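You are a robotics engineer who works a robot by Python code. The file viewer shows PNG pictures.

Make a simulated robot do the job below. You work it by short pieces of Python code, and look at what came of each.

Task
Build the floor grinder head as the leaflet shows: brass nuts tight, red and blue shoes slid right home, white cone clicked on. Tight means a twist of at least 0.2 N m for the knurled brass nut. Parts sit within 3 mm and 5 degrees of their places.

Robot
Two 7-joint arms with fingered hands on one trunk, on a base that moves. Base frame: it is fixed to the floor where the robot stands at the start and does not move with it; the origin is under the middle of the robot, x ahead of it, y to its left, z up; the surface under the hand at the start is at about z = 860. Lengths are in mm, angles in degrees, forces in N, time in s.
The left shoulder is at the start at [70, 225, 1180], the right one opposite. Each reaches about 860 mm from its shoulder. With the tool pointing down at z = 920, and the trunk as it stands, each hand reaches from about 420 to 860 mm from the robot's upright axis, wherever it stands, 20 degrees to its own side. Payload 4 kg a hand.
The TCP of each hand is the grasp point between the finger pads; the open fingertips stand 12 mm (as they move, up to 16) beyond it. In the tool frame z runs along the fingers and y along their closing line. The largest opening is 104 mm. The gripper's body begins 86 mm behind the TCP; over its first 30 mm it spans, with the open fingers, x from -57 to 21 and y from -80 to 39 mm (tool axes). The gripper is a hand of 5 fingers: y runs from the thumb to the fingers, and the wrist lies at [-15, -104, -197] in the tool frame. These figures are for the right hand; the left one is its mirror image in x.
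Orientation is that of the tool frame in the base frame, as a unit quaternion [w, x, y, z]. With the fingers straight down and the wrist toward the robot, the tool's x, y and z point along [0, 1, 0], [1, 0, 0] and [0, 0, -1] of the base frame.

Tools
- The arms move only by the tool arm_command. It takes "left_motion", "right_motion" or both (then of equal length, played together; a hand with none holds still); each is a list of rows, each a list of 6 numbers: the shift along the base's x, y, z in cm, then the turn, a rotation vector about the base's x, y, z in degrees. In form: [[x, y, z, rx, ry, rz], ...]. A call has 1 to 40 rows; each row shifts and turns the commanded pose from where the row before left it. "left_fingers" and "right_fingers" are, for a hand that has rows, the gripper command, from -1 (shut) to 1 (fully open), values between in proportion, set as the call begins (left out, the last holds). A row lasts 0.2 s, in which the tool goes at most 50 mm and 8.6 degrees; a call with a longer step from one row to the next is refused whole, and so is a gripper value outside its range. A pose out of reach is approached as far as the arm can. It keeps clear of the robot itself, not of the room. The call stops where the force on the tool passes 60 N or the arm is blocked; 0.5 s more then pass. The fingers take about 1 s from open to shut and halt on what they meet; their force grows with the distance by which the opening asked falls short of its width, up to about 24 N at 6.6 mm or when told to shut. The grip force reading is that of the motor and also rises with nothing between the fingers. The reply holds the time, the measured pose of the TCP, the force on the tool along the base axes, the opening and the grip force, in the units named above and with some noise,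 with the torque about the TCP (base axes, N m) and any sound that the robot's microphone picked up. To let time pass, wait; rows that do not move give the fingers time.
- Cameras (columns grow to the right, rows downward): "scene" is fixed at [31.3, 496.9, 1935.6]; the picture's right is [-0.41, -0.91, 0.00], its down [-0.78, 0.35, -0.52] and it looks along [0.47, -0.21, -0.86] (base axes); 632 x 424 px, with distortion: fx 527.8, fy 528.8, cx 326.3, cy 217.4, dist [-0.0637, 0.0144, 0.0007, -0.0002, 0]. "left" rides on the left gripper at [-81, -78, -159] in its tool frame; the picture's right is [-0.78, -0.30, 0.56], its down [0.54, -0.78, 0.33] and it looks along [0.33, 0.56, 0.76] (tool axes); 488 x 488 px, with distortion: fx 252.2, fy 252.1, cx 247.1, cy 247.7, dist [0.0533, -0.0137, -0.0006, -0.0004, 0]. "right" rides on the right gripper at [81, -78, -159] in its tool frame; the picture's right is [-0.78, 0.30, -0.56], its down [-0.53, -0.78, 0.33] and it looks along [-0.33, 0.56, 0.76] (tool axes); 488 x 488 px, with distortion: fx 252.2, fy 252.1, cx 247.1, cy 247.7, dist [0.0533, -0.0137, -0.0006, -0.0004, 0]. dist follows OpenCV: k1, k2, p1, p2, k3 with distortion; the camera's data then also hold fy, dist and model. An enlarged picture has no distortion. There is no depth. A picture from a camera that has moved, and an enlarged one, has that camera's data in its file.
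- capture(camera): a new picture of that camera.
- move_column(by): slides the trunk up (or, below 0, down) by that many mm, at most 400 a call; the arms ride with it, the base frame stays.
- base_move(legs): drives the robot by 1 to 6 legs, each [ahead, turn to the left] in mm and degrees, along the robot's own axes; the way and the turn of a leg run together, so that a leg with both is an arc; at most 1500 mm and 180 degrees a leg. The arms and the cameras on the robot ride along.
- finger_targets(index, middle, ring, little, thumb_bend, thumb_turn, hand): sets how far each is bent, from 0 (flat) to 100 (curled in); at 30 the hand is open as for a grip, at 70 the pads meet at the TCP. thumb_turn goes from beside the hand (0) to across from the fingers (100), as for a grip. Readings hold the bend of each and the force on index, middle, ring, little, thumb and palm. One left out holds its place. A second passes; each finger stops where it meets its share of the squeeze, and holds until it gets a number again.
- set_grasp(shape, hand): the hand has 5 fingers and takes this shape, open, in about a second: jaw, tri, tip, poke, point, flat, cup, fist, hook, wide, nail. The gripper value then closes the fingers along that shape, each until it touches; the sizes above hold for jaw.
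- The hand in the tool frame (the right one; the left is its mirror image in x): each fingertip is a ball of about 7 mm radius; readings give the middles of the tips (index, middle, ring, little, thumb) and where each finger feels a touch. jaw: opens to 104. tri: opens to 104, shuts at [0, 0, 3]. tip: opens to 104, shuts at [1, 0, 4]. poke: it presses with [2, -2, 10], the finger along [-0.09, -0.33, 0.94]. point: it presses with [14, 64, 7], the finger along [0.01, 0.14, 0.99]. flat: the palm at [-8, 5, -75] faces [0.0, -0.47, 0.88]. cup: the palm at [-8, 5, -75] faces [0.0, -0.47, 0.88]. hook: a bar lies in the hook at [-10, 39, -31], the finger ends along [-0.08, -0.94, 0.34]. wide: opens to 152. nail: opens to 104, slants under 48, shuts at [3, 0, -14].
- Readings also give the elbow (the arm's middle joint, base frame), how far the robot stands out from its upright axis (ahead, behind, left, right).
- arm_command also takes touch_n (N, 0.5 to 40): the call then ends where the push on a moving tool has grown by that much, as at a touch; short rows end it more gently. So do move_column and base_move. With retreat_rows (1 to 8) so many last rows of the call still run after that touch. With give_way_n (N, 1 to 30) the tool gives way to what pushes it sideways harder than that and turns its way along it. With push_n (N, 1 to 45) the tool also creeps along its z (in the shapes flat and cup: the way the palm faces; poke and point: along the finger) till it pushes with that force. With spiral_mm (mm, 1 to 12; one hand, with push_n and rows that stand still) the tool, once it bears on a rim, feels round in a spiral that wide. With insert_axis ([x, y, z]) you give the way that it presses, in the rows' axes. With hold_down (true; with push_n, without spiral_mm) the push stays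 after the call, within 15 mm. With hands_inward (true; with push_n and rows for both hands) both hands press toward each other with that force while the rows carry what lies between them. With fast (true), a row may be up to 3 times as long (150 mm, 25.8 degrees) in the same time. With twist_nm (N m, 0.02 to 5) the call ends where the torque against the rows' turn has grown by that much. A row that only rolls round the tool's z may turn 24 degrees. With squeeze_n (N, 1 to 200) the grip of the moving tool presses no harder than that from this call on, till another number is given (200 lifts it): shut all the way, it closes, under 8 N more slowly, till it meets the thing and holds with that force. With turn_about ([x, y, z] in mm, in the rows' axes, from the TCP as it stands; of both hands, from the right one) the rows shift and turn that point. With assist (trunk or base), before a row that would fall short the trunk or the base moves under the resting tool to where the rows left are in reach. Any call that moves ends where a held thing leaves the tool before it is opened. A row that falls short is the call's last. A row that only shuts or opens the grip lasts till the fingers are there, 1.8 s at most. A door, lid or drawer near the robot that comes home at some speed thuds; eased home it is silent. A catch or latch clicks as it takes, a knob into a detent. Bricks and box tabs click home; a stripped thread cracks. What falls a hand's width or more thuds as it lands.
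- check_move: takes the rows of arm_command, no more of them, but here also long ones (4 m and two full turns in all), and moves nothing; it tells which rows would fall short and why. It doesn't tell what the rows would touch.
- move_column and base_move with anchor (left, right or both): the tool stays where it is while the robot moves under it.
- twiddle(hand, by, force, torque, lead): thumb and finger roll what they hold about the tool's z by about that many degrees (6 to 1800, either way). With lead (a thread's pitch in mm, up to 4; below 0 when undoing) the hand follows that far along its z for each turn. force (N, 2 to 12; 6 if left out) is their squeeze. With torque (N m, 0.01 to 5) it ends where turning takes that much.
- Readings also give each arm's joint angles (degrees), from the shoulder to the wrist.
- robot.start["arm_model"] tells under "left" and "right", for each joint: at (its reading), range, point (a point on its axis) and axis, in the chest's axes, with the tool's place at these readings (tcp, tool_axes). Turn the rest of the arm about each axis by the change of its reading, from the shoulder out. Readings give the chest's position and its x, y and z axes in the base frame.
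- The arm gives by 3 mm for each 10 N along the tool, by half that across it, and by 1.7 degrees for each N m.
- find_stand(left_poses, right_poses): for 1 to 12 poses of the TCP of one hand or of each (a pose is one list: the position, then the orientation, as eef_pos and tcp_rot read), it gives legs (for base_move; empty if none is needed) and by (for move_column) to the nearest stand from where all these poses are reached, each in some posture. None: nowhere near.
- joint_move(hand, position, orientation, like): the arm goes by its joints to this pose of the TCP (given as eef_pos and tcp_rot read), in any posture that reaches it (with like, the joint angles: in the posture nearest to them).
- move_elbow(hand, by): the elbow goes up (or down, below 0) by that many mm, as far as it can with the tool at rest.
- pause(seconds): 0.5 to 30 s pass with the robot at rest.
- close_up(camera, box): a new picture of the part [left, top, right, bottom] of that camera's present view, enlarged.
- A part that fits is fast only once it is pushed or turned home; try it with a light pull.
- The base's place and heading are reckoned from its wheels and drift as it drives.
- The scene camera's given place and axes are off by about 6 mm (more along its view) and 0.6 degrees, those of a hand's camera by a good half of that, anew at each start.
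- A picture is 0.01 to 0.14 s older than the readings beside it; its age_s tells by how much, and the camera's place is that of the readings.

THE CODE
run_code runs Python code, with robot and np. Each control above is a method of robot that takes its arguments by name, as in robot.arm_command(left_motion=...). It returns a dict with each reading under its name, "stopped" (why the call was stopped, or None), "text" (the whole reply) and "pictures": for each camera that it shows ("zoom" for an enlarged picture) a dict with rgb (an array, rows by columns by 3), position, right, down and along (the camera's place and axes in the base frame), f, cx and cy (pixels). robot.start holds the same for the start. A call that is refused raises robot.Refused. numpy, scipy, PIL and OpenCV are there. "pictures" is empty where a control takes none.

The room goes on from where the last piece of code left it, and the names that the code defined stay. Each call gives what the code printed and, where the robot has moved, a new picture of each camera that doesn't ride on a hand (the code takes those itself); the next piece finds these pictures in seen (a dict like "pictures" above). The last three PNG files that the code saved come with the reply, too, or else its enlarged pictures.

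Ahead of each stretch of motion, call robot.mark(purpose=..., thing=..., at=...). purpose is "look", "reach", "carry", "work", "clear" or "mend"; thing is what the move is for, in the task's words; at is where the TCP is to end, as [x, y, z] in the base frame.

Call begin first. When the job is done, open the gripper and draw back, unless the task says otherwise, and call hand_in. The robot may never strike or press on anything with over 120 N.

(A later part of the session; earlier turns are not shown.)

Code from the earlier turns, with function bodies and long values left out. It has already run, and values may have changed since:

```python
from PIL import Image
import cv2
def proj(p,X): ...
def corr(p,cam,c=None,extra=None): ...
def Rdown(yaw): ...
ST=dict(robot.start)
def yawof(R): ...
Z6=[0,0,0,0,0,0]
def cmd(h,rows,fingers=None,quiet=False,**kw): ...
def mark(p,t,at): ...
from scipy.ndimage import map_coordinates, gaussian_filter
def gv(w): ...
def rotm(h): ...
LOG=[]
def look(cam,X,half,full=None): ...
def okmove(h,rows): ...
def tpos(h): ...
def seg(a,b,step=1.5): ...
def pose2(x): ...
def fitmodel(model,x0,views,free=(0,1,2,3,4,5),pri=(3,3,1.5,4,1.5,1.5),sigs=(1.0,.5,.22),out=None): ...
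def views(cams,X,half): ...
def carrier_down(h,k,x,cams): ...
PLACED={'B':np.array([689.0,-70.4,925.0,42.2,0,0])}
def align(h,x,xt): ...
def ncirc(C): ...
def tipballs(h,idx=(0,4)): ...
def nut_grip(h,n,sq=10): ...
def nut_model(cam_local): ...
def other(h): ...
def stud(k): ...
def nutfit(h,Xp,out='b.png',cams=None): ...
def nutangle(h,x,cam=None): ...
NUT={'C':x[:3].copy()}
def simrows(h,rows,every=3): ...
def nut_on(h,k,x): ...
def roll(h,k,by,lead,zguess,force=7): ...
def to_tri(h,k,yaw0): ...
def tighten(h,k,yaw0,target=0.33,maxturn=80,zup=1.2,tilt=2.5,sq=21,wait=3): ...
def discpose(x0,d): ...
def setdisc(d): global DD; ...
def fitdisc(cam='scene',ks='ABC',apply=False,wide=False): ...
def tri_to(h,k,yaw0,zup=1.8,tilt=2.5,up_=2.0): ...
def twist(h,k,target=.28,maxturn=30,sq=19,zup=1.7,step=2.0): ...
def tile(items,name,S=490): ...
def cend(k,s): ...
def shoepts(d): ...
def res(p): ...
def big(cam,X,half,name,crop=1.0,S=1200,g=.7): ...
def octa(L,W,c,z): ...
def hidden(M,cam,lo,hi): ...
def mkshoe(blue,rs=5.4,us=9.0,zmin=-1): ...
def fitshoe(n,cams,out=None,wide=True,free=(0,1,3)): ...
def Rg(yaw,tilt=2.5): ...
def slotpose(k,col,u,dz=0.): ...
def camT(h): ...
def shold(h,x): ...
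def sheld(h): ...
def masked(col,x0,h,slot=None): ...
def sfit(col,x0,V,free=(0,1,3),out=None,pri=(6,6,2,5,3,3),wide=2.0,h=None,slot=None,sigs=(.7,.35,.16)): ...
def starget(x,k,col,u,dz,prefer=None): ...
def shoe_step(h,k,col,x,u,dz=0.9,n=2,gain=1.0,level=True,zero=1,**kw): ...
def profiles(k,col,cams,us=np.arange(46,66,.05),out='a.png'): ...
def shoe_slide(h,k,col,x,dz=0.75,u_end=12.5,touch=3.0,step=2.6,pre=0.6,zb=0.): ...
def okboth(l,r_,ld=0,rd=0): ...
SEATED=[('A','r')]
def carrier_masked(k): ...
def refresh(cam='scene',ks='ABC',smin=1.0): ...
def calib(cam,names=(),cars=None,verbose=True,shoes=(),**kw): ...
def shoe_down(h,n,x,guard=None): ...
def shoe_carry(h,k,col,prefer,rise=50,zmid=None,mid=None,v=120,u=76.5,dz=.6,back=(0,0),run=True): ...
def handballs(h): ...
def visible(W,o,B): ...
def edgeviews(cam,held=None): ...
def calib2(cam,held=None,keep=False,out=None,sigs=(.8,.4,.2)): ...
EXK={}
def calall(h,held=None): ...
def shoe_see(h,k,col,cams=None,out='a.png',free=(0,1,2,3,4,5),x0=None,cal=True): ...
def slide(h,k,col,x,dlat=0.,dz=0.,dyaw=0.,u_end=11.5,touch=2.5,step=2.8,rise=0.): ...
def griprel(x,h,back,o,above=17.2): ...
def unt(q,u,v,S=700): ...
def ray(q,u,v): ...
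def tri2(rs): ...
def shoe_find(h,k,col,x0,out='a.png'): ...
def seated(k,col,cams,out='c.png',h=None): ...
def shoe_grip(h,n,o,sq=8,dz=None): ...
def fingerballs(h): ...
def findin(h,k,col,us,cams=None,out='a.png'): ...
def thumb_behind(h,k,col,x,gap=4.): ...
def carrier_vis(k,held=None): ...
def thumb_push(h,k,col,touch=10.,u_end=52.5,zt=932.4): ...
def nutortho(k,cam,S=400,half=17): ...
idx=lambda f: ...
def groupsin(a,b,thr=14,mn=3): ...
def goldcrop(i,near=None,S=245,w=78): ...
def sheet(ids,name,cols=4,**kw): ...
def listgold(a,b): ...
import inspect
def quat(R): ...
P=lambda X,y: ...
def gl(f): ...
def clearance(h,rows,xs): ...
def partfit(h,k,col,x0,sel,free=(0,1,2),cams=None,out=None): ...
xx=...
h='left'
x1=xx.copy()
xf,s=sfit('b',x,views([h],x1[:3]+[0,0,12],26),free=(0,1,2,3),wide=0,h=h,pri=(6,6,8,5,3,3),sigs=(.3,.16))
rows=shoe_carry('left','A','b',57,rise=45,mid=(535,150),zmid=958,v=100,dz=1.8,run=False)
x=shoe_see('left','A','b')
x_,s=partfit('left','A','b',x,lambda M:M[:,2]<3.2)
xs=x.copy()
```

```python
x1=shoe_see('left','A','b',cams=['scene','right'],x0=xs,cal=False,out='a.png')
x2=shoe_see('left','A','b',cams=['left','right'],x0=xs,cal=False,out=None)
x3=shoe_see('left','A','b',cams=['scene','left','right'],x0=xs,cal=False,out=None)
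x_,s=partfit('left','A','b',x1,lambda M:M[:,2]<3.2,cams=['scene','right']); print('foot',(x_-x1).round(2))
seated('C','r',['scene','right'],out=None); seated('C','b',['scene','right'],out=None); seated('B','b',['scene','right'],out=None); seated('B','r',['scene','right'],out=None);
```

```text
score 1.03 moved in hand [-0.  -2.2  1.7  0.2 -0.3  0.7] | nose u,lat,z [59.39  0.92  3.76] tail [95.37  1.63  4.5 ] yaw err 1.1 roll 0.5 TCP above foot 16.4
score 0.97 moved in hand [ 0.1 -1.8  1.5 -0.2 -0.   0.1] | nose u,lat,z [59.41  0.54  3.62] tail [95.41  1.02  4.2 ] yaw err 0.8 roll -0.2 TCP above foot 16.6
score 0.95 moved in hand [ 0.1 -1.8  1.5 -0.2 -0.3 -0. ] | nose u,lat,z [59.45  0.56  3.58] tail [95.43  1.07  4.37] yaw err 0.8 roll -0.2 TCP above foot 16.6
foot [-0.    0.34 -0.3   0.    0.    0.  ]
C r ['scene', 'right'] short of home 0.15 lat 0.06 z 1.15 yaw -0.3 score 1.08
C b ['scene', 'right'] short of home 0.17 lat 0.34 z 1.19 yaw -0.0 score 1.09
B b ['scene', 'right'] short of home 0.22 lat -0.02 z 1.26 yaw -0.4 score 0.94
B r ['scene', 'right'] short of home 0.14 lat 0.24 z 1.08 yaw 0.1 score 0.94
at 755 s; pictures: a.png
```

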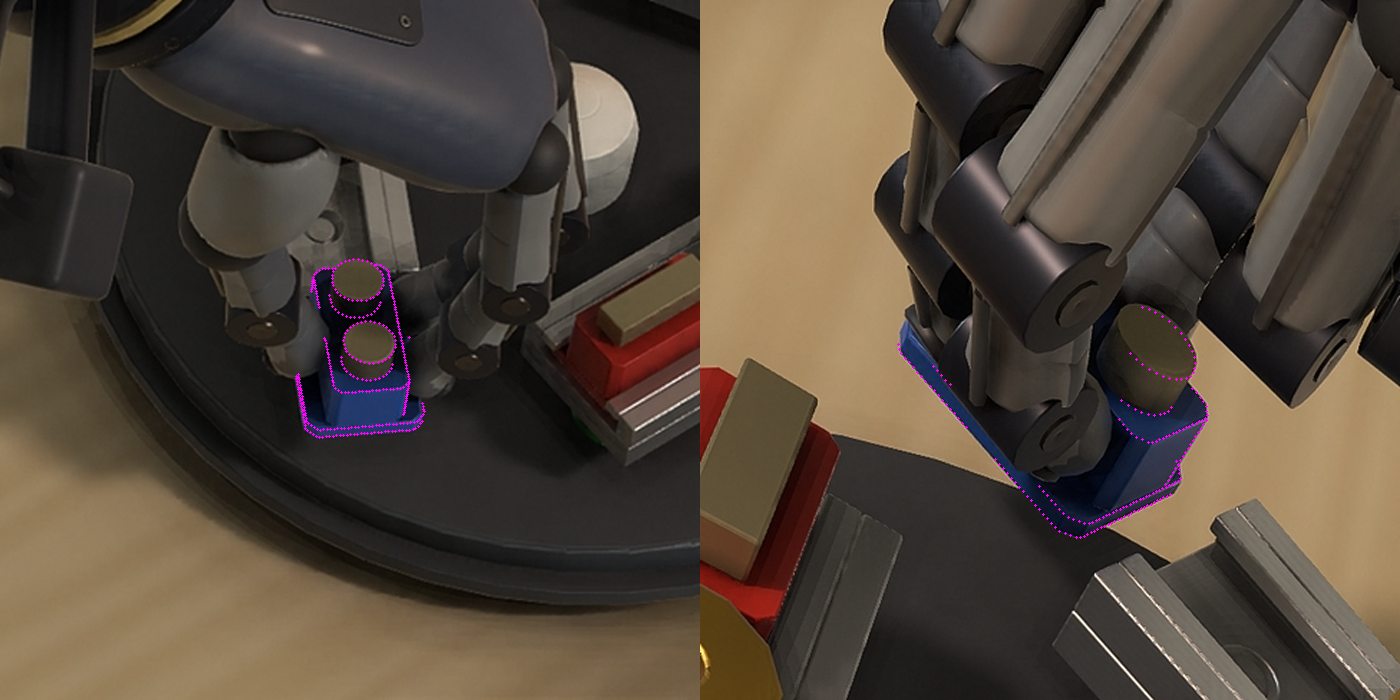

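```python
shold('left',x1); r=shoe_step('left','A','b',x1,54.0,dz=1.7,n=3)
xt,o=starget(x1,'A','b',72,1.7); calall('left',xt)
x=shoe_see('left','A','b',cams=['scene','right'],x0=xt,cal=False); print(x.round(2),tpos('left'))
x_,s=partfit('left','A','b',x,lambda M:M[:,2]<3.2,cams=['scene','right']); print('foot',(x_-x).round(2))
```

```text
shift [ 5.08 -0.73 -2.45] turn [ 0.1 -1.3 -1.1]
t 755.7 stopped None
  left [598.7  64.8 936.2] yaw -112.4 z [ 0.007 -0.038] F [-0.3, -0.1, -0.2] T [0.01, 0.01, 0.0] w 14.0 ff [4.0, 3.7, 0.0, 0.0, 7.6, 0.0] q [ 80  29 -84  90 115 -70 -64]
  | left_touch: [[-8.7, 6.9, 4.7], [8.8, 6.1, 4.4], -, -, [0.0, -10.8, 3.4]]
  left ex [-0.22 -0.78 -0.03 -0.04 -0.01 -0.07] A:33/1.06 C:62/1.42 C:43/1.23
  right ex [-2.66  0.37  1.58 -0.36  0.02 -0.01] B:150/1.40 B:83/1.14 A:174/1.21 A:92/1.27 C:86/1.18 C:116/1.47
score 1.04 moved in hand [ 0.2  0.1  0.6 -0.1  0.2  0.1] | nose u,lat,z [53.83 -0.14  2.38] tail [89.83 -0.18  2.24] yaw err -0.1 roll 0.1 TCP above foot 16.6
[599.52  65.9  919.65 159.05   0.23   0.08] [598.3725458   63.87132245 936.24144266]
foot [-0.03  0.42 -0.34  0.    0.    0.  ]
at 756 s; pictures: scene, a.png
```

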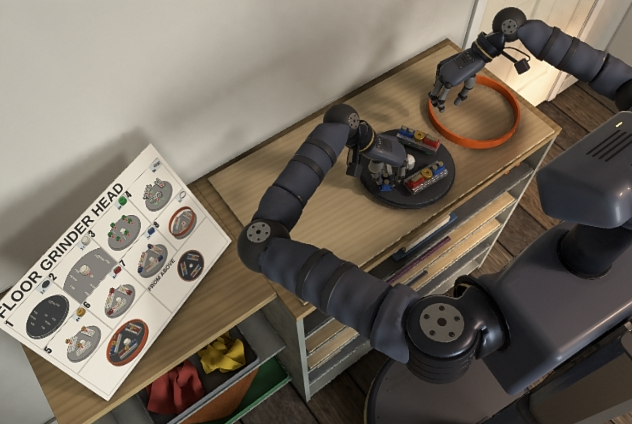

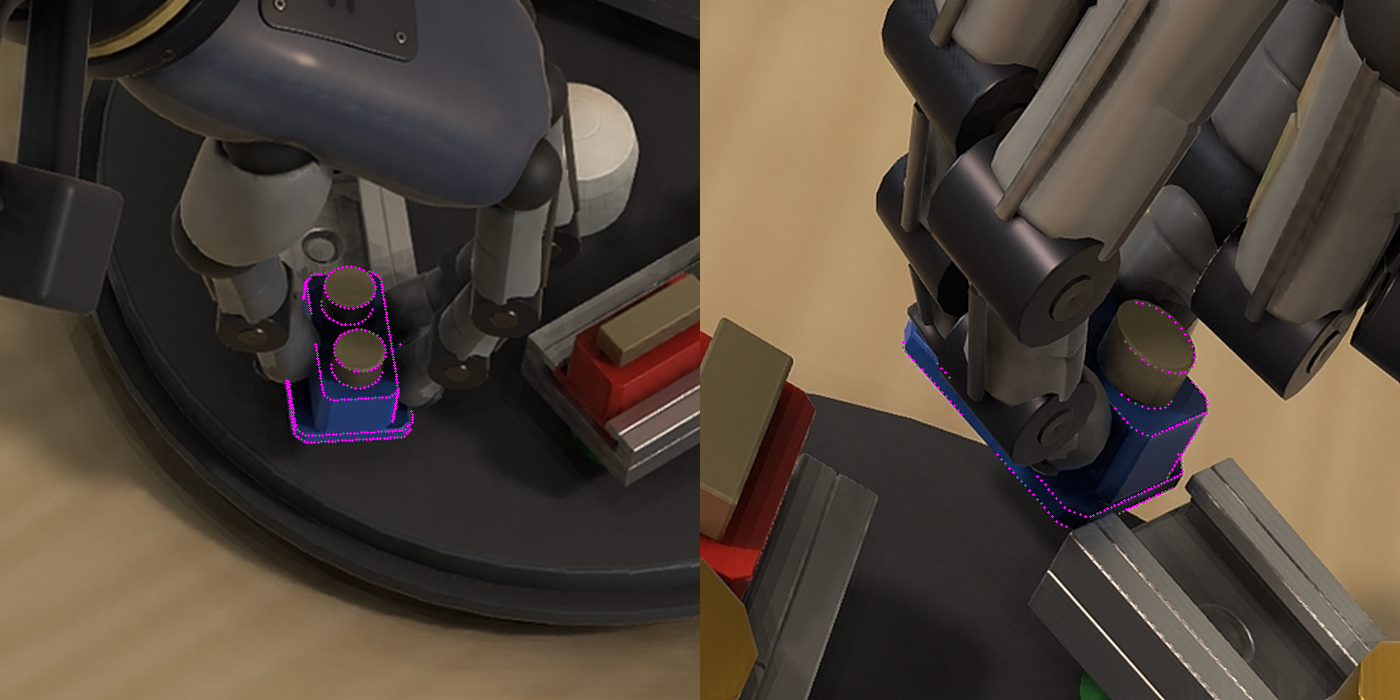

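```python
shold('left',x)
r=slide('left','A','b',x,dlat=.1,dz=-.45,dyaw=0,touch=4.5,rise=.0,u_end=11.8)
xp=sheld('left'); calall('left',xp)
x=shoe_see('left','A','b',cams=['scene','right'],x0=xp,cal=False); print(x.round(2),tpos('left'))
```

```text
21 rows
t 758.0 stopped stopped in row 9 (left hand): the force on the tool changed by as much as was asked; the commanded pose now lies on the row's line, as far along as the tool got
  left [605.8  62.4 934.9] yaw -112.4 z [ 0.008 -0.039] F [-1.1, -0.1, -0.2] T [-0.03, 0.0, 0.0] w 10.4 ff [3.3, 4.1, 0.0, 0.0, 7.1, 0.0] q [ 80  28 -84  87 115 -71 -65]
  | left_touch: [[-8.8, 5.9, 3.0], [7.6, 6.1, 4.6], -, -, [0.9, -12.5, 1.5]]
  | stopped in row 9 (left hand): the force on the tool changed by as much as was asked; the commanded pose now lies on the row's line, as far along as the tool got
  left ex [ 0.05 -1.03  1.   -0.05 -0.01 -0.1 ] A:52/1.09 C:71/1.35 C:42/1.24
  right ex [-2.07  0.03  1.07 -0.28  0.11  0.  ] B:150/1.42 B:83/1.29 A:160/1.20 A:92/1.33 C:86/1.20 C:116/1.51
score 1.01 moved in hand [-0.1 -0.6 -0.1 -0.8  0.2 -0.5] | nose u,lat,z [46.28 -0.61  0.99] tail [82.27 -1.11  0.66] yaw err -0.8 roll -0.4 TCP above foot 17.8
[606.83  63.86 918.16 158.31   0.52  -0.42] [605.68842544  61.15268286 936.00830932]
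at 758 s; pictures: scene, a.png
```

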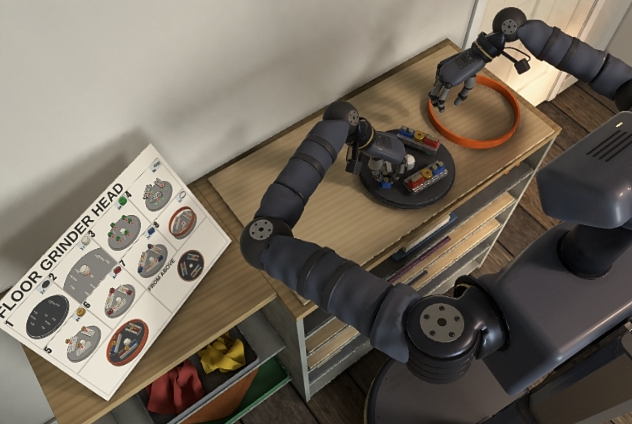

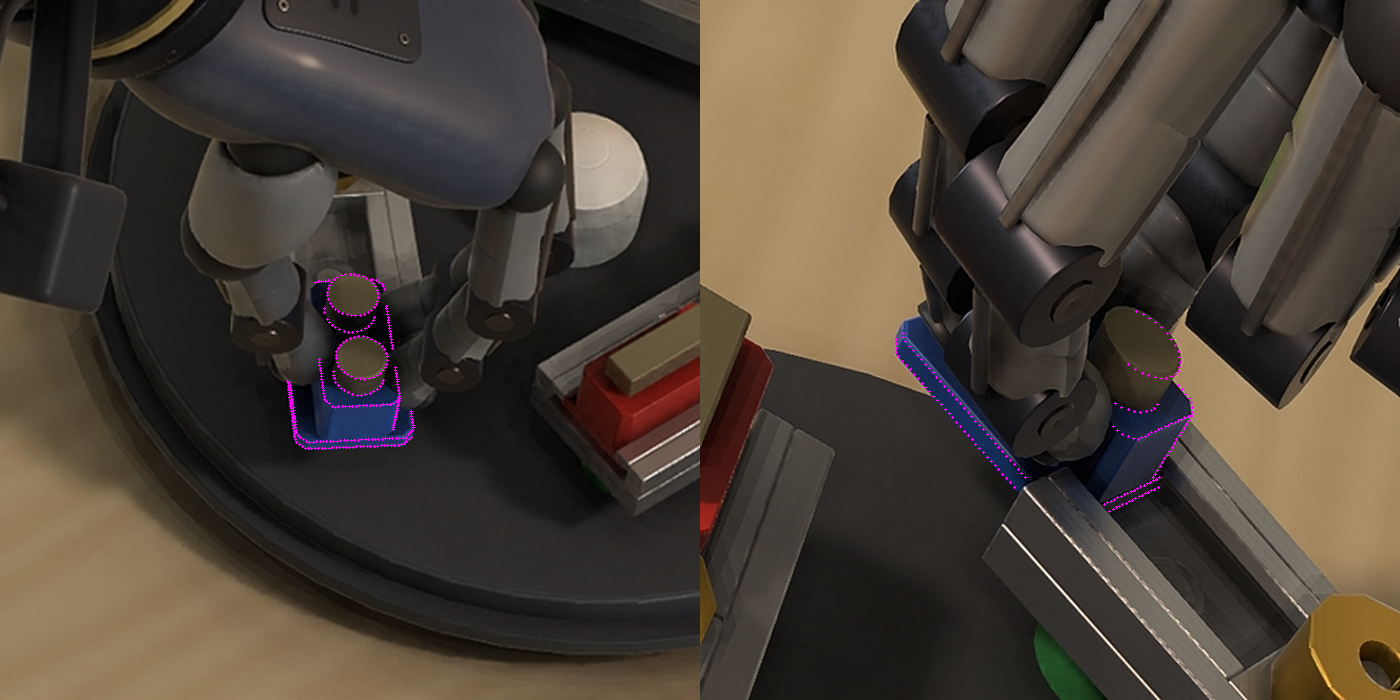

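```python
refresh('scene',ks='BC'); shold('left',x)
r=slide('left','A','b',x,dlat=.3,dz=.45,dyaw=.3,touch=6,rise=.15,u_end=11.8)
xp=sheld('left'); refresh('scene',ks='BC'); calall('left',xp)
x=shoe_see('left','A','b',cams=['scene','right'],x0=xp,cal=False); print(x.round(2),tpos('left'))
```

```text
refresh B scene [0.01 0.01 0.12] 1.11 
  refresh C scene [0.   0.01 0.03] 1.42 
17 rows
t 759.6 stopped stopped in row 6 (left hand): the force on the tool changed by as much as was asked; the commanded pose now lies on the row's line, as far along as the tool got
  left [606.8  62.1 935.1] yaw -111.9 z [ 0.006 -0.039] F [-0.4, -1.3, 0.0] T [-0.04, -0.01, -0.01] w 10.3 ff [3.7, 4.2, 0.0, 0.0, 7.3, 0.1] q [ 80  28 -84  87 115 -71 -64]
  | left_touch: [[-9.1, 7.0, 2.6], [9.0, 6.7, 4.0], -, -, [-0.9, -11.7, 3.5]]
  | stopped in row 6 (left hand): the force on the tool changed by as much as was asked; the commanded pose now lies on the row's line, as far along as the tool got
  refresh B scene [-0.1  -0.02 -0.15] 1.09 
  refresh C scene [-0.03  0.09 -0.01] 1.42 
  left ex [ 0.6  -1.98  0.57 -0.03 -0.11 -0.08] A:50/1.08 C:75/1.35 C:42/1.26
  right ex [-1.31 -0.3   0.58 -0.24  0.18 -0.  ] B:150/1.44 B:83/1.29 A:155/1.21 A:92/1.36 C:86/1.22 C:116/1.58
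score 1.01 moved in hand [ 1.1 -2.2  0.8  1.1  1.1 -0. ] | nose u,lat,z [43.86 -0.73  1.22] tail [79.84 -0.16  0.27] yaw err 0.9 roll -0.4 TCP above foot 17.7
[608.94  62.61 918.09 160.01   1.51  -0.41] [607.53090723  59.97127443 935.81685406]
at 760 s; pictures: scene, a.png
```

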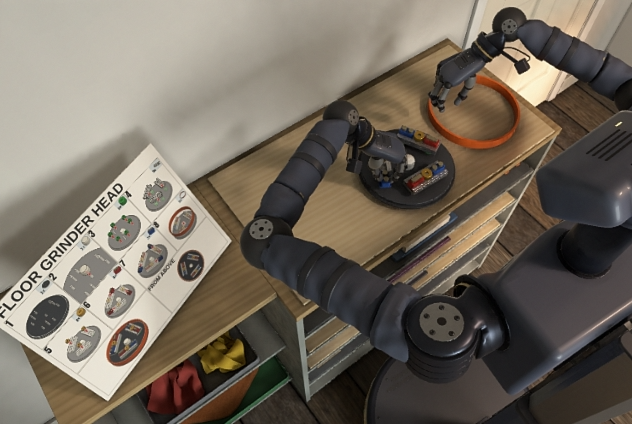

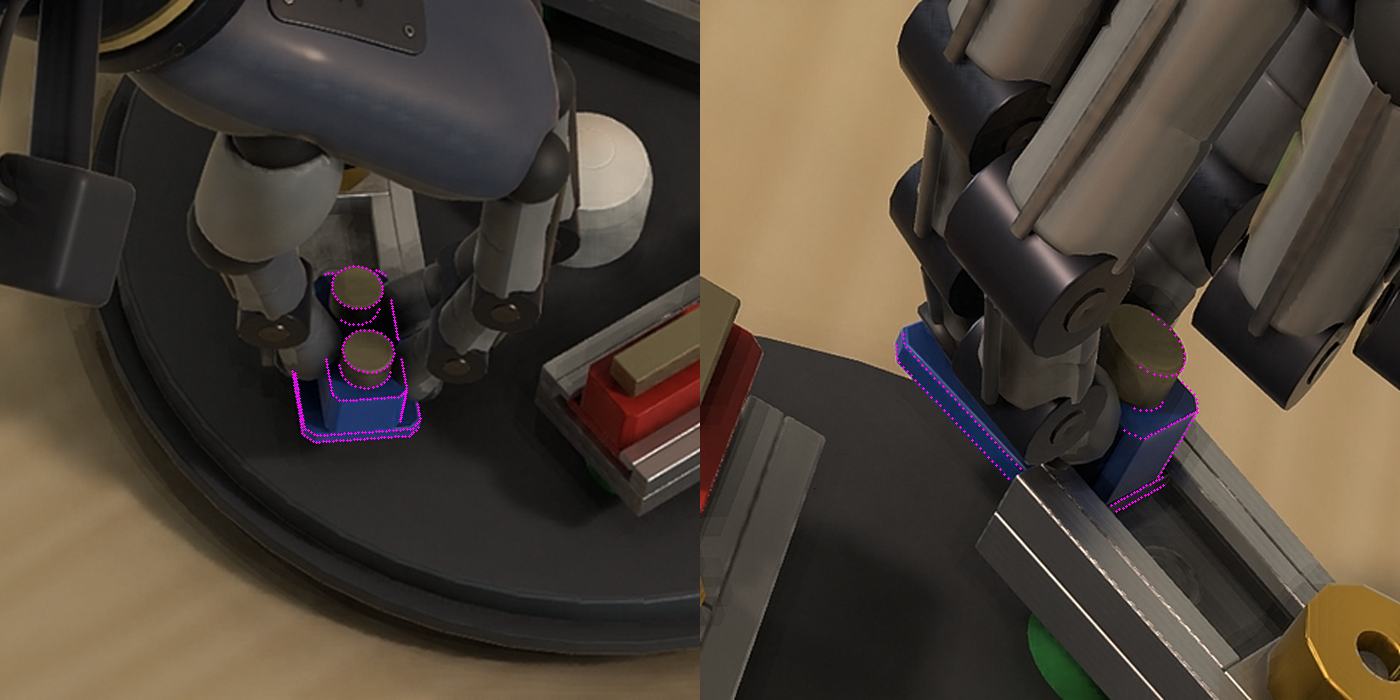

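```python
h='left'; shold(h,x); xt,o=slotpose('A','b',0); lat=np.cross([0,0,1],o)
rows=[[*((o*.9+[0,0,.6])/10),0,0,0],[*((o*.1+[0,0,.5])/10),0,0,0]]
L=43.86+1.0-11.8
steps=[1.,1.2,1.5,2.]; n=int(np.ceil((L-sum(steps)-2.6)/2.8)); steps+=[(L-sum(steps)-2.6)/n]*n+[1.6,1.]
rows+=[[*(-o*s/10),0,0,0] for s in steps]; rows=np.round(rows,4).tolist(); okmove(h,rows); print(len(rows))
mark('work','blue shoe',tpos(h)-o*30+[0,0,1])
r=cmd(h,rows,touch_n=6.)
xp=sheld('left'); refresh('scene',ks='BC'); calall('left',xp)
x=shoe_see('left','A','b',cams=['scene','right'],x0=xp,cal=False); print(x.round(2),tpos('left'))
```

```text
17
t 763.3 stopped None
  left [636.9  50.7 937.4] yaw -111.9 z [ 0.007 -0.038] F [-3.2, 0.7, -2.1] T [-0.02, 0.06, 0.04] w 10.3 ff [3.3, 4.1, 0.0, 0.1, 7.3, 0.0] q [ 80  23 -83  78 115 -73 -67]
  | left_touch: [[-9.4, 7.4, 4.0], [8.7, 6.6, 2.8], -, -, [0.3, -10.4, 2.4]]
  refresh B scene [0.12 0.07 0.13] 0.95 not taken
  refresh C scene [ 0.06  0.02 -0.02] 1.42 
  left ex [-0.57 -2.01  0.52  0.16  0.05 -0.05] A:108/1.24 A:28/0.90 C:150/1.14 C:119/1.00
  right ex [-2.18 -0.03  0.73 -0.23  0.09  0.  ] B:150/1.44 B:83/1.29 A:81/1.43 A:92/1.33 C:86/1.32 C:116/1.57
score 0.98 moved in hand [-1.4 -1.5 -0.5 -0.5 -1.8  0.6] | nose u,lat,z [13.95 -0.54  1.68] tail [49.94 -0.23  1.9 ] yaw err 0.5 roll 0.1 TCP above foot 18.4
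[636.86  51.89 919.12 159.6   -0.35   0.12] [636.08651731  49.0788991  937.56601023]
at 763 s; pictures: scene, a.png
```

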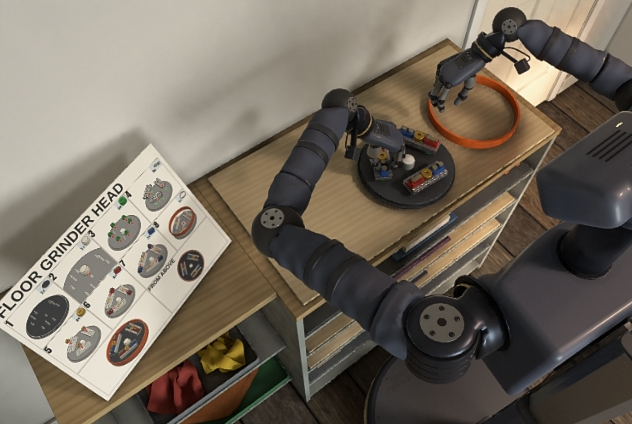

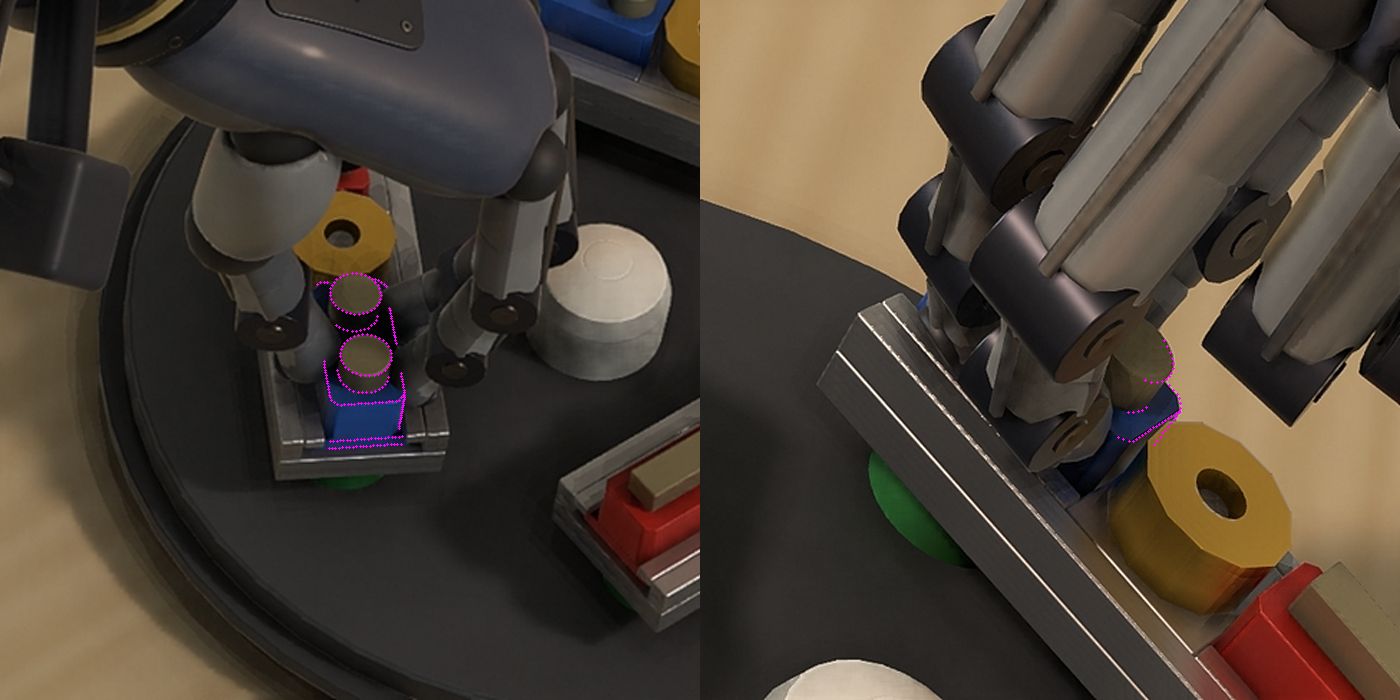

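```python
h='left'; p=tpos(h); mark('clear','blue shoe',p+[0,0,30])
r=cmd(h,[Z6]*2+[[0,0,.05,0,0,0]]*2,gv(30)); SEATED.append(('A','b'))
refresh('scene',ks='BC',smin=.85); EXK.clear(); calall('left')
for k in 'ABC':
    for c in 'rb': seated(k,c,['scene','right'],h='left',out='a.png' if (k,c)==('A','b') else None)
ims=[nutortho(k,'right') for k in 'ABC']; Image.fromarray(np.hstack(ims)).save('c.png')
for k in 'ABC': nutortho(k,'scene')
```

```text
t 765.2 stopped None
  left [637.6  50.2 937.4] yaw -111.9 z [ 0.005 -0.038] F [0.2, -0.5, 0.1] T [0.03, 0.05, 0.0] w 30.9 ff [0.0, 0.0, 0.0, 0.0, 0.0, 0.1] q [ 80  23 -83  78 115 -73 -67]
  refresh B scene [ 0.2   0.05 -0.  ] 0.95 
  refresh C scene [ 0.04 -0.06 -0.04] 1.42 
  left ex [-0.21 -1.5   0.06 -0.04  0.01 -0.08] A:110/1.18 C:150/1.18 C:119/1.04
  right ex [-2.82  0.36  1.54 -0.37 -0.02 -0.02] B:150/1.31 B:81/1.12 A:49/1.04 A:92/1.26 C:86/1.30 C:116/1.52
A r ['scene', 'right'] short of home 0.54 lat 0.47 z 0.86 yaw -0.3 score 0.62
A b ['scene', 'right'] short of home -0.36 lat -0.51 z 1.01 yaw 0.5 score 0.99
B r ['scene', 'right'] short of home 0.28 lat 0.22 z 1.17 yaw 0.2 score 0.95
B b ['scene', 'right'] short of home 0.14 lat 0.03 z 1.33 yaw -0.3 score 0.91
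C r ['scene', 'right'] short of home 0.10 lat -0.02 z 1.03 yaw -0.3 score 1.06
C b ['scene', 'right'] short of home 0.19 lat 0.33 z 1.14 yaw -0.0 score 1.10
A right angle 27.9 amp 0.16 to carrier 18.8
B right angle 21.2 amp 0.16 to carrier 13.3
C right angle 22.2 amp 0.18 to carrier 13.2
A scene angle 2.8 amp 0.08 to carrier 23.7
B scene angle 19.7 amp 0.18 to carrier 11.9
C scene angle 23.7 amp 0.15 to carrier 14.7
at 765 s; pictures: scene, a.png, c.png
```

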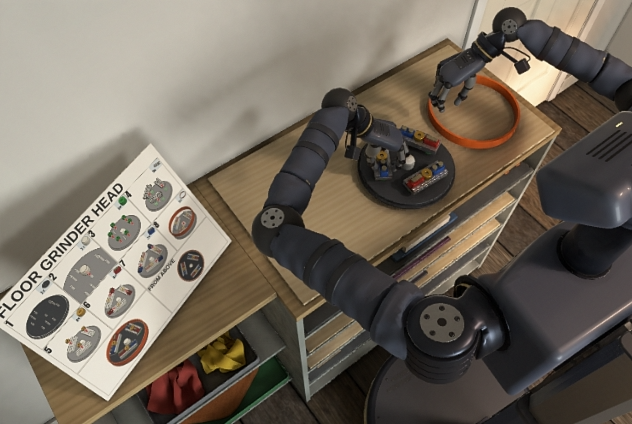

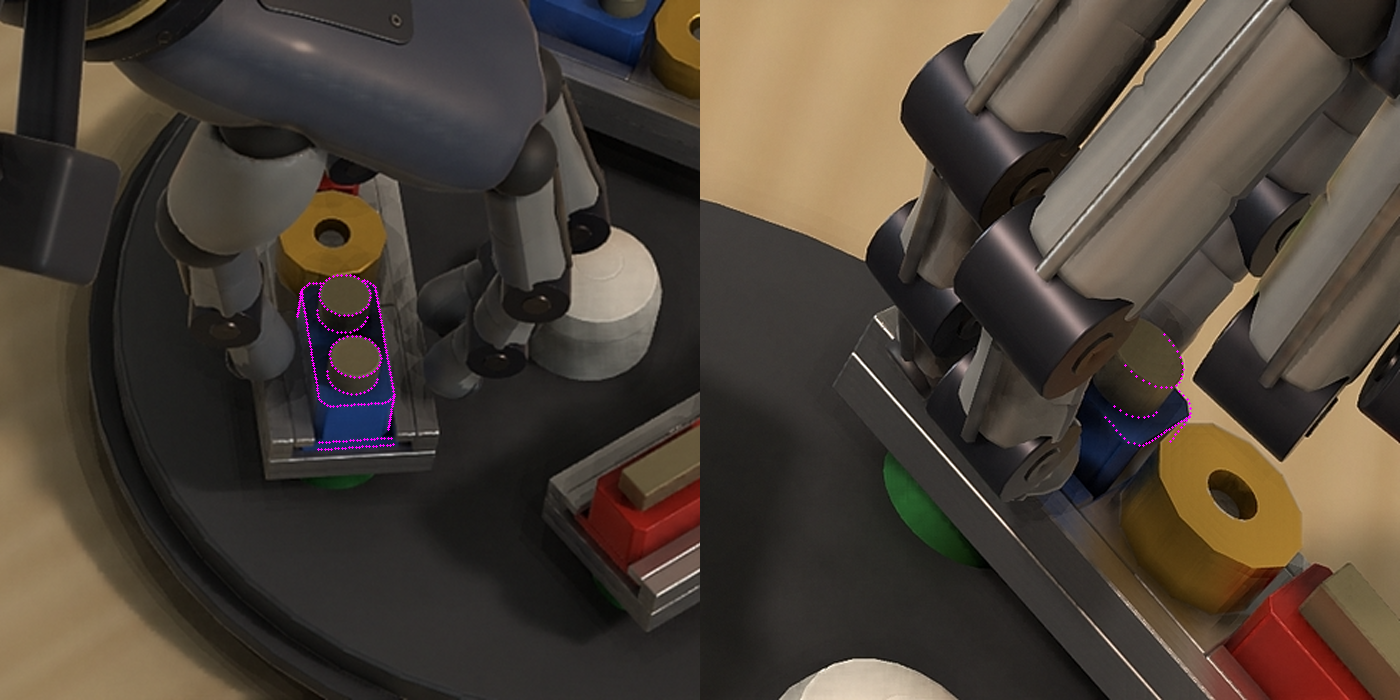

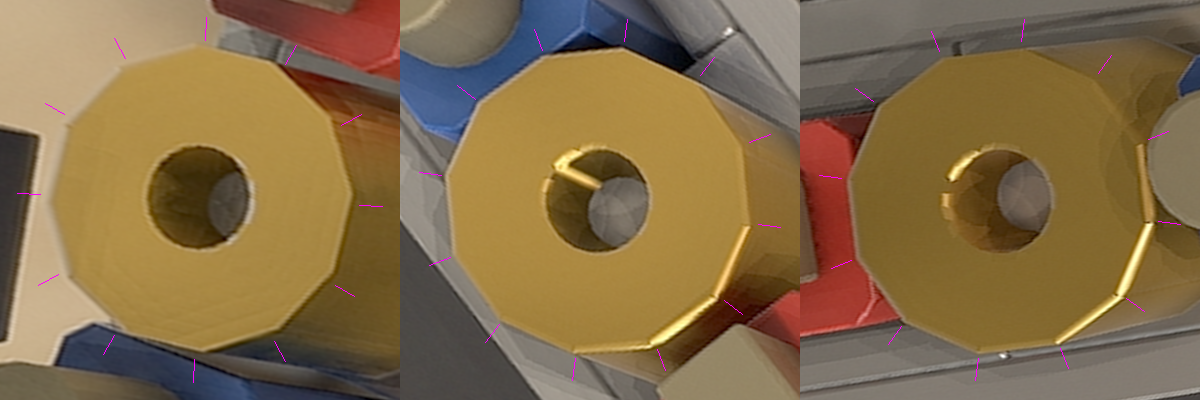

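```python
import os,glob,json
print(os.getcwd()); fs_=sorted(glob.glob('*')); print(len(fs_),fs_[:10],fs_[-20:])
z=look('right',NUT['A'],20); print({k:(v if k!='rgb' else v.shape) for k,v in z.items()})
print(len(LOG), LOG[-1] if len(LOG) else None)
```

```text
/workdir/runs/start0
12 ['Bright.png', 'Bscene.png', 'Cright.png', 'Cscene.png', 'a.png', 'b.png', 'c.png', 'now.json', 'pics', 'printed.txt'] ['Bright.png', 'Bscene.png', 'Cright.png', 'Cscene.png', 'a.png', 'b.png', 'c.png', 'now.json', 'pics', 'printed.txt', 'right_B.png', 'right_C.png']
{'position': array([ 613.34306168, -233.1132677 , 1148.43919916]), 'right': array([0.7975, 0.2003, 0.5691]), 'down': array([ 0.4659, -0.8038, -0.37  ]), 'along': array([ 0.3833,  0.5602, -0.7343]), 'f': 1526.4, 'cx': 343.8, 'cy': 801.3, 'age_s': 0.131, 'rgb': (488, 488, 3)}
4 ('right', array([ 0.13224994, -0.85430142,  0.48035014]), None, 14.6)
at 765 s; pictures: 4007_zoom.png
```

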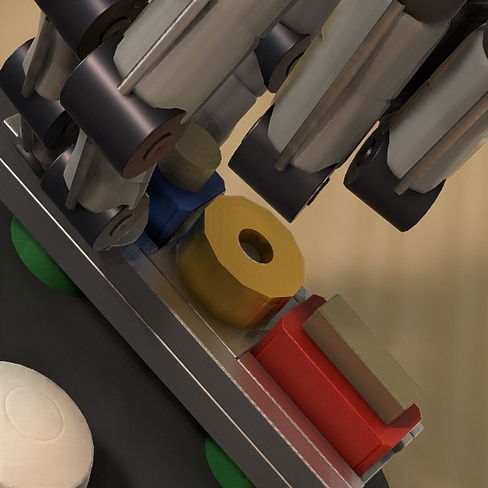

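```python
PF=sorted(glob.glob('pics/*.png')); print(len(PF),PF[:3],PF[-3:])
im=Image.open(PF[-1]); print(im.info)
import re
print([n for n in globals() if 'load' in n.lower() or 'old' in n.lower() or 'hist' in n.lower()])
```

```text
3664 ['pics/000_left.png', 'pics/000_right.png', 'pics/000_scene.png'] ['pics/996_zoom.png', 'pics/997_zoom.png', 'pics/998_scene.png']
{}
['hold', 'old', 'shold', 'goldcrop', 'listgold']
at 765 s; pictures: none, as the robot has not moved
```

```python
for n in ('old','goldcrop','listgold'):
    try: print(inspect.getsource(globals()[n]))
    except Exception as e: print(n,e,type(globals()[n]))
print(Image.open('pics/4007_zoom.png').info)
```

```text
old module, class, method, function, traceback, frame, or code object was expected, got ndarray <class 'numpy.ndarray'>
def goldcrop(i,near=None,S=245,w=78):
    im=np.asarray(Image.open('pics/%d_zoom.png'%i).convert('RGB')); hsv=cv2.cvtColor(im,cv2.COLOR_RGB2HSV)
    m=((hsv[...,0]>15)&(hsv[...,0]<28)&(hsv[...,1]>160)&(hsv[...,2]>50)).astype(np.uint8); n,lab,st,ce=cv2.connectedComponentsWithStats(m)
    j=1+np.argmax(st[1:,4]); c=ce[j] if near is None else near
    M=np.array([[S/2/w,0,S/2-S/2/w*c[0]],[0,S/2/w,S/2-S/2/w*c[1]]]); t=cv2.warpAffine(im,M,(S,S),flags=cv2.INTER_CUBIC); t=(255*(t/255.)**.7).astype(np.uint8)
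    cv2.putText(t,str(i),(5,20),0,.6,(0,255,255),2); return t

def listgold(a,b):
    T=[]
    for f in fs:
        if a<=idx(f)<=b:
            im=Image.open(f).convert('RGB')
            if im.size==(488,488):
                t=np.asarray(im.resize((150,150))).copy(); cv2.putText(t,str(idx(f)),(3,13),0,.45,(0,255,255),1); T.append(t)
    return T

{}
at 765 s; pictures: none, as the robot has not moved
```

```python
im=Image.open('pics/4007_zoom.png'); im.load(); print(im.info, getattr(im,'text',None))
b=open('pics/4007_zoom.png','rb').read(); import struct
i=8
while i<len(b):
    n,=struct.unpack('>I',b[i:i+4]); t=b[i+4:i+8]
    if t!=b'IDAT': print(t,n,b[i+8:i+8+min(n,400)])
    i+=12+n
print([f for f in glob.glob('pics/*') if not f.endswith('.png')][:5])
```

```text
{} {}
b'IHDR' 13 b'\x00\x00\x01\xe8\x00\x00\x01\xe8\x08\x02\x00\x00\x00'
b'IEND' 0 b''
['pics/3367_zoom.json', 'pics/1131_zoom.json', 'pics/1073_zoom.json', 'pics/3736_right.json', 'pics/3195_zoom.json']
at 765 s; pictures: none, as the robot has not moved
```

```python
print(open('pics/4007_zoom.json').read()[:600])
JF=sorted(glob.glob('pics/*_zoom.json'),key=lambda f:int(os.path.basename(f).split('_')[0]))
META={}
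for f in JF:
    d=json.load(open(f)); META[int(os.path.basename(f).split('_')[0])]=d
print(len(META))
```

```text
{"position": [611.1, -232.6, 1148.4], "right": [0.7975, 0.2003, 0.5691], "down": [0.4659, -0.8038, -0.37], "along": [0.3833, 0.5602, -0.7343], "f": 1526.4, "cx": 343.8, "cy": 801.3, "age_s": 0.131}
2833
at 765 s; pictures: none, as the robot has not moved
```

```python
from scipy.ndimage import median_filter
def camof(d):
    p=np.array(d['position'])
    return 'scene' if p[2]>1800 else None
def loadq(i):
    d=META[i]; z={k:(np.array(v,float) if isinstance(v,list) else v) for k,v in d.items()}; z['rgb']=np.asarray(Image.open('pics/%03d_zoom.png'%i).convert('RGB'))
    return corr(z,'scene') if z['position'][2]>1800 else z
def gon_model(cam):
    a=np.radians(np.arange(13)*30.); V=np.stack([np.cos(a),np.sin(a),0*a],1)*13.0
    E=[seg(V[i],V[i+1],.5) for i in range(12)]; return np.vstack([e[0] for e in E]),np.vstack([e[1] for e in E])
def ortho(q,N,S=200,half=17):
    g=(np.arange(S)+.5)/S*2*half-half; W=N+np.stack(np.broadcast_arrays(-g[:,None],-g[None,:],0),-1); uv=proj(q,W.reshape(-1,3))
    return np.stack([map_coordinates(q['rgb'][...,j].astype(float),[uv[:,1],uv[:,0]],order=1) for j in range(3)],-1).reshape(S,S,3).clip(0,255).astype(np.uint8)
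def goldfit(q,N):
    """middle of the nut's top from the bore and rim, starting at N"""
    best=None
    for dx in(-3,0,3):
        for dy in(-3,0,3):
            x,s=fitmodel(nut_model,np.array([*(N+[dx,dy,0]),0,0,0]),[q],free=(0,1),pri=(8,8,2,1,4,4),sigs=(.8,.3))
            if best is None or s>best[1]: best=(x,s)
    return best[0][:3],best[1]
CAND={k:[] for k in 'ABC'}
for k in 'ABC':
    N=np.array([*PLACED[k][:2],936.85]); last=None
    for i,d in META.items():
        if i<1200: continue
        p=np.array(d['position']); dz=(N-p)@np.array(d['along'])
        if dz<50: continue
        u,v=proj(d,N)[0]; s=d['f']/dz; W_,H_=(632,424) if p[2]>1800 else (488,488)
        if p[2]>1800 or s<5.0 or min(u,v,W_-u,H_-v)<17*s: continue
        key=tuple(np.round(p/8)); 
        if key==last: continue
        last=key; CAND[k].append(i)
    print(k,len(CAND[k]),CAND[k])
```

```text
A 36 [1656, 1696, 1716, 1808, 1832, 1854, 1907, 1929, 2003, 2024, 2097, 2629, 2651, 2673, 2706, 2736, 2760, 2856, 3232, 3248, 3266, 3284, 3554, 3663, 3669, 3688, 3696, 3712, 3720, 3731, 3754, 3828, 3876, 3900, 3929, 3953]
B 57 [1257, 1276, 1314, 1374, 1390, 1476, 1492, 1513, 1917, 1955, 2177, 2200, 2235, 2289, 2308, 2627, 2649, 2671, 2705, 2735, 2758, 2854, 2933, 2965, 3002, 3025, 3081, 3123, 3231, 3252, 3270, 3288, 3319, 3326, 3339, 3343, 3487, 3503, 3585, 3662, 3686, 3776, 3800, 3825, 3832, 3843, 3864, 3873, 3880, 3897, 3907, 3926, 3933, 3950, 3957, 3973, 3983]
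C 62 [1269, 1270, 1288, 1289, 1307, 1308, 1326, 1327, 1402, 1403, 1433, 1451, 1452, 1453, 1454, 1504, 1525, 1527, 1561, 1582, 1584, 2592, 2632, 2654, 2676, 2682, 2709, 2815, 2841, 2894, 2991, 3012, 3027, 3036, 3090, 3132, 3157, 3234, 3250, 3268, 3286, 3329, 3588, 3665, 3729, 3771, 3779, 3803, 3829, 3835, 3847, 3860, 3878, 3883, 3902, 3910, 3924, 3936, 3948, 3960, 3971, 3986]
at 765 s; pictures: none, as the robot has not moved
```

```python
def trace(k,ids,name,S=230):
    T=[]; res=[]
    for i in ids:
        q=loadq(i); N,s=goldfit(q,np.array([*PLACED[k][:2],936.85]))
        im=ortho(q,N,S); hsv=cv2.cvtColor(im,cv2.COLOR_RGB2HSV); g=(np.arange(S)+.5)/S*34-17; rr=np.hypot(g[:,None],g[None,:])
        gold=((hsv[...,0]>12)&(hsv[...,0]<32)&(hsv[...,1]>100))[(rr>6)&(rr<12)].mean()
        if gold<.8: continue
        sc=[]
        for a in np.arange(0,30,3.):
            x,s=fitmodel(gon_model,np.array([*N,a,0,0]),[q],free=(0,1),pri=(2,2,2,1,4,4),sigs=(.14,)); sc.append(s)
        c=(np.array(sc)*np.exp(2j*np.pi*np.arange(10)/10)).sum(); ang=np.degrees(np.angle(c))/12%30
        im=(255*(im/255.)**.7).astype(np.uint8).copy()
        for a in np.radians(ang+30*np.arange(12)):
            p=lambda r_:(int((-r_*np.sin(a)+17)/34*S),int((-r_*np.cos(a)+17)/34*S)); cv2.line(im,p(13.6),p(15.5),(255,0,255),1)
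        cv2.putText(im,'%d %.1f'%(i,ang),(3,14),0,.5,(0,255,255),1); T.append(im); res.append((i,round(ang,1),round(abs(c)/5,3),N[:2].round(1).tolist()))
    while len(T)%6: T.append(np.zeros_like(T[0]))
    Image.fromarray(np.vstack([np.hstack(T[j:j+6]) for j in range(0,len(T),6)])).save(name); return res
for r_ in trace('A',CAND['A'],'a.png'): print(r_)
```

```text
(1696, np.float64(24.1), np.float64(0.046), [671.2, 43.3])
(1716, np.float64(23.8), np.float64(0.044), [668.4, 41.8])
(1808, np.float64(20.4), np.float64(0.044), [667.9, 42.3])
(1832, np.float64(0.6), np.float64(0.011), [665.5, 39.8])
(1854, np.float64(3.2), np.float64(0.021), [665.9, 41.6])
(1907, np.float64(0.3), np.float64(0.047), [667.8, 41.8])
(2003, np.float64(29.7), np.float64(0.043), [668.0, 41.0])
(2024, np.float64(26.6), np.float64(0.034), [669.7, 41.0])
(2097, np.float64(0.6), np.float64(0.04), [666.9, 39.1])
(2629, np.float64(2.1), np.float64(0.028), [670.2, 40.3])
(2651, np.float64(2.4), np.float64(0.04), [670.4, 39.0])
(2673, np.float64(1.0), np.float64(0.08), [671.0, 39.9])
(2706, np.float64(1.0), np.float64(0.064), [669.7, 39.8])
(2736, np.float64(0.2), np.float64(0.06), [672.0, 40.9])
(2760, np.float64(1.0), np.float64(0.058), [672.0, 41.0])
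(2856, np.float64(1.2), np.float64(0.063), [670.8, 40.9])
(3266, np.float64(26.6), np.float64(0.007), [668.0, 45.6])
(3284, np.float64(23.4), np.float64(0.025), [668.3, 46.1])
(3663, np.float64(1.4), np.float64(0.063), [672.3, 43.4])
(3688, np.float64(1.0), np.float64(0.067), [669.7, 42.4])
(3712, np.float64(1.0), np.float64(0.069), [669.7, 42.4])
(3731, np.float64(0.9), np.float64(0.072), [669.7, 42.4])
at 765 s; pictures: a.png
```

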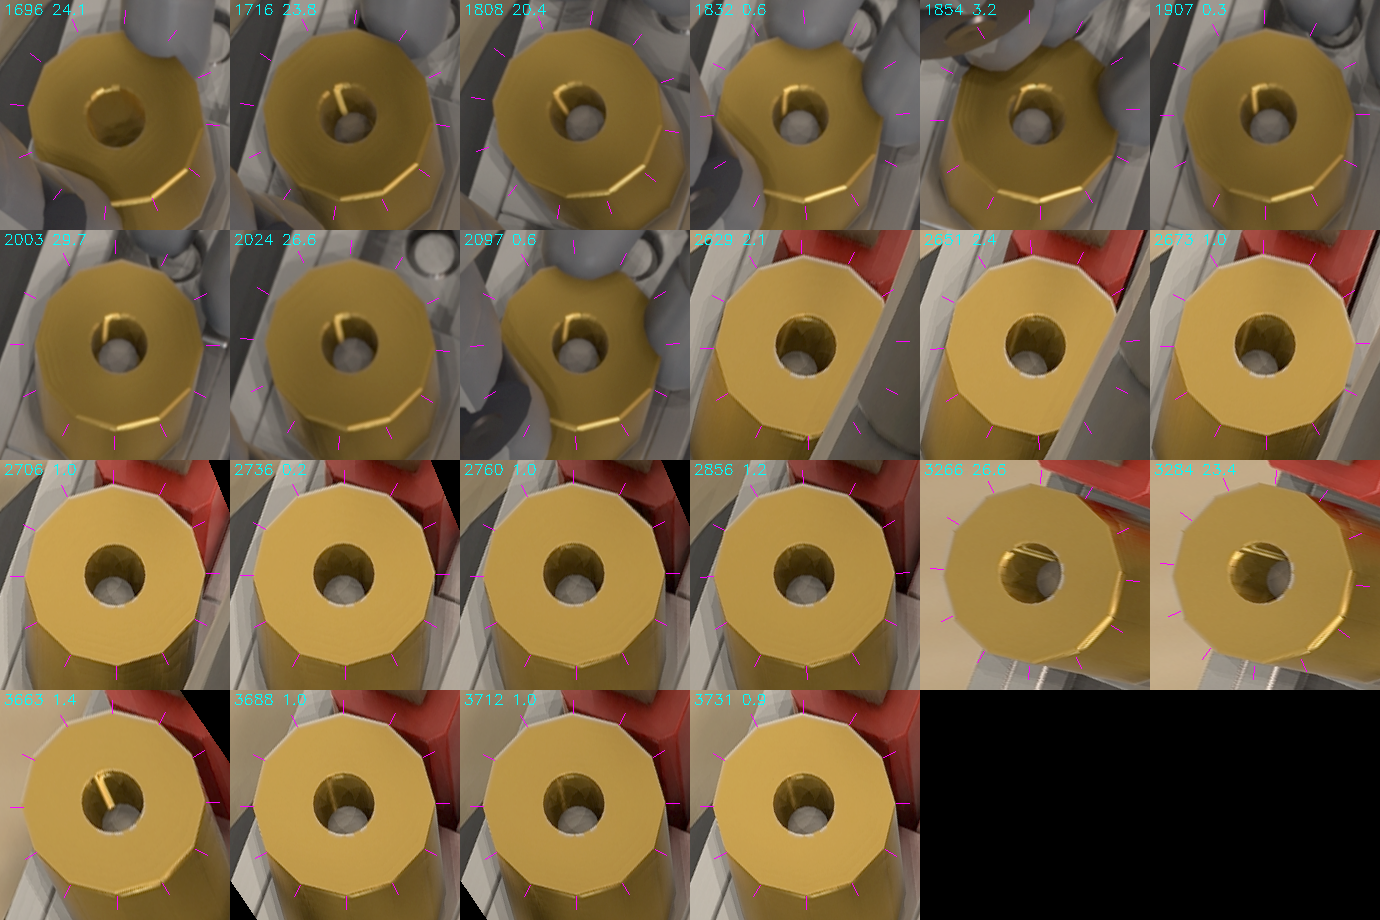

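```python
def caryaw(k,i,N):
    p=np.array(META[i]['position']); best=[]
    for j in range(i-22,i+23):
        if j not in META or np.linalg.norm(np.array(META[j]['position'])-p)>.3: continue
        q=loadq(j); x0=np.array([*N[:2],925.0,PLACED[k][3]+.8,0,0]); u,v=proj(q,x0[:3])[0]
        if not(-60<u<548 and -60<v<548): continue
        base=carrier_masked(k); R=pose2(x0)
        def model(cam,q=q,base=base,R=R,x0=x0):
            M,T=base(cam); uv=proj(q,M@R.T+x0[:3]); m=(uv.min(1)>10)&(uv.max(1)<478); return M[m],T[m]
        n=len(model(R.T@(q['position']-x0[:3]))[0])
        if n<120: continue
        x,s=fitmodel(model,x0,[q],free=(0,1,3),sigs=(1.,.5,.22),pri=(4,4,1,4,1,1)); best.append((s*n**.5,x[3],s))
        if len(best)>=3: break
    return max(best)[1:] if best else (np.nan,0)
def trace2(k,ids,name):
    for i,ang,amp,N in trace(k,ids,name):
        y,s=caryaw(k,i,np.array(N)); print(k,i,'nut %.1f'%ang,'amp %.3f'%amp,'carrier %.1f (%.2f)'%(y,s),'rel %.1f'%((ang-y)%30))
trace2('A',[1716,1808,1832,1907,2003,2024,2097,2673,2760,2856,3663,3688,3731,3828,3900,3953,4007],'a.png')
trace2('C',CAND['C'][8:21:2]+CAND['C'][21::3],'b.png')
```

```text
A 1716 nut 23.8 amp 0.044 carrier -17.1 (0.80) rel 10.9
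A 1808 nut 20.4 amp 0.044 carrier -17.3 (0.83) rel 7.7
A 1832 nut 0.6 amp 0.011 carrier -18.3 (0.81) rel 18.9
A 1907 nut 0.3 amp 0.047 carrier -17.5 (0.69) rel 17.8
A 2003 nut 29.7 amp 0.043 carrier -20.3 (0.90) rel 20.0
A 2024 nut 26.6 amp 0.034 carrier -20.1 (0.78) rel 16.7
A 2097 nut 0.6 amp 0.040 carrier -20.3 (0.60) rel 20.9
A 2673 nut 1.0 amp 0.080 carrier -20.0 (1.09) rel 21.0
A 2760 nut 1.0 amp 0.058 carrier -20.0 (1.00) rel 21.0
A 2856 nut 1.2 amp 0.063 carrier -20.0 (1.00) rel 21.2
A 3663 nut 1.4 amp 0.063 carrier -20.6 (1.05) rel 22.0
A 3688 nut 1.0 amp 0.067 carrier -20.8 (1.27) rel 21.8
A 3731 nut 0.9 amp 0.072 carrier -20.8 (1.25) rel 21.7
A 4007 nut 1.0 amp 0.042 carrier -21.4 (1.30) rel 22.4
C 1402 nut 8.6 amp 0.029 carrier -78.1 (0.65) rel 26.7
C 1433 nut 2.8 amp 0.030 carrier -78.3 (1.02) rel 21.1
C 1452 nut 19.7 amp 0.016 carrier -78.3 (0.86) rel 8.0
C 1454 nut 19.8 amp 0.018 carrier -78.3 (0.86) rel 8.1
C 1561 nut 16.4 amp 0.049 carrier -78.6 (0.83) rel 5.0
C 2592 nut 20.3 amp 0.033 carrier -80.3 (1.09) rel 10.6
C 2991 nut 4.5 amp 0.066 carrier -80.3 (1.06) rel 24.8
C 3036 nut 18.1 amp 0.011 carrier -80.4 (0.84) rel 8.5
C 3157 nut 6.7 amp 0.081 carrier -80.8 (1.05) rel 27.5
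C 3268 nut 9.7 amp 0.038 carrier -80.9 (0.97) rel 0.6
C 3588 nut 15.5 amp 0.012 carrier -81.2 (1.29) rel 6.7
C 3860 nut 21.3 amp 0.046 carrier -81.0 (1.05) rel 12.3
C 3902 nut 21.6 amp 0.021 carrier -81.1 (0.89) rel 12.7
C 3936 nut 10.5 amp 0.026 carrier -80.9 (1.05) rel 1.4
C 3971 nut 19.7 amp 0.031 carrier -81.1 (0.93) rel 10.8
at 765 s; pictures: a.png, b.png
```

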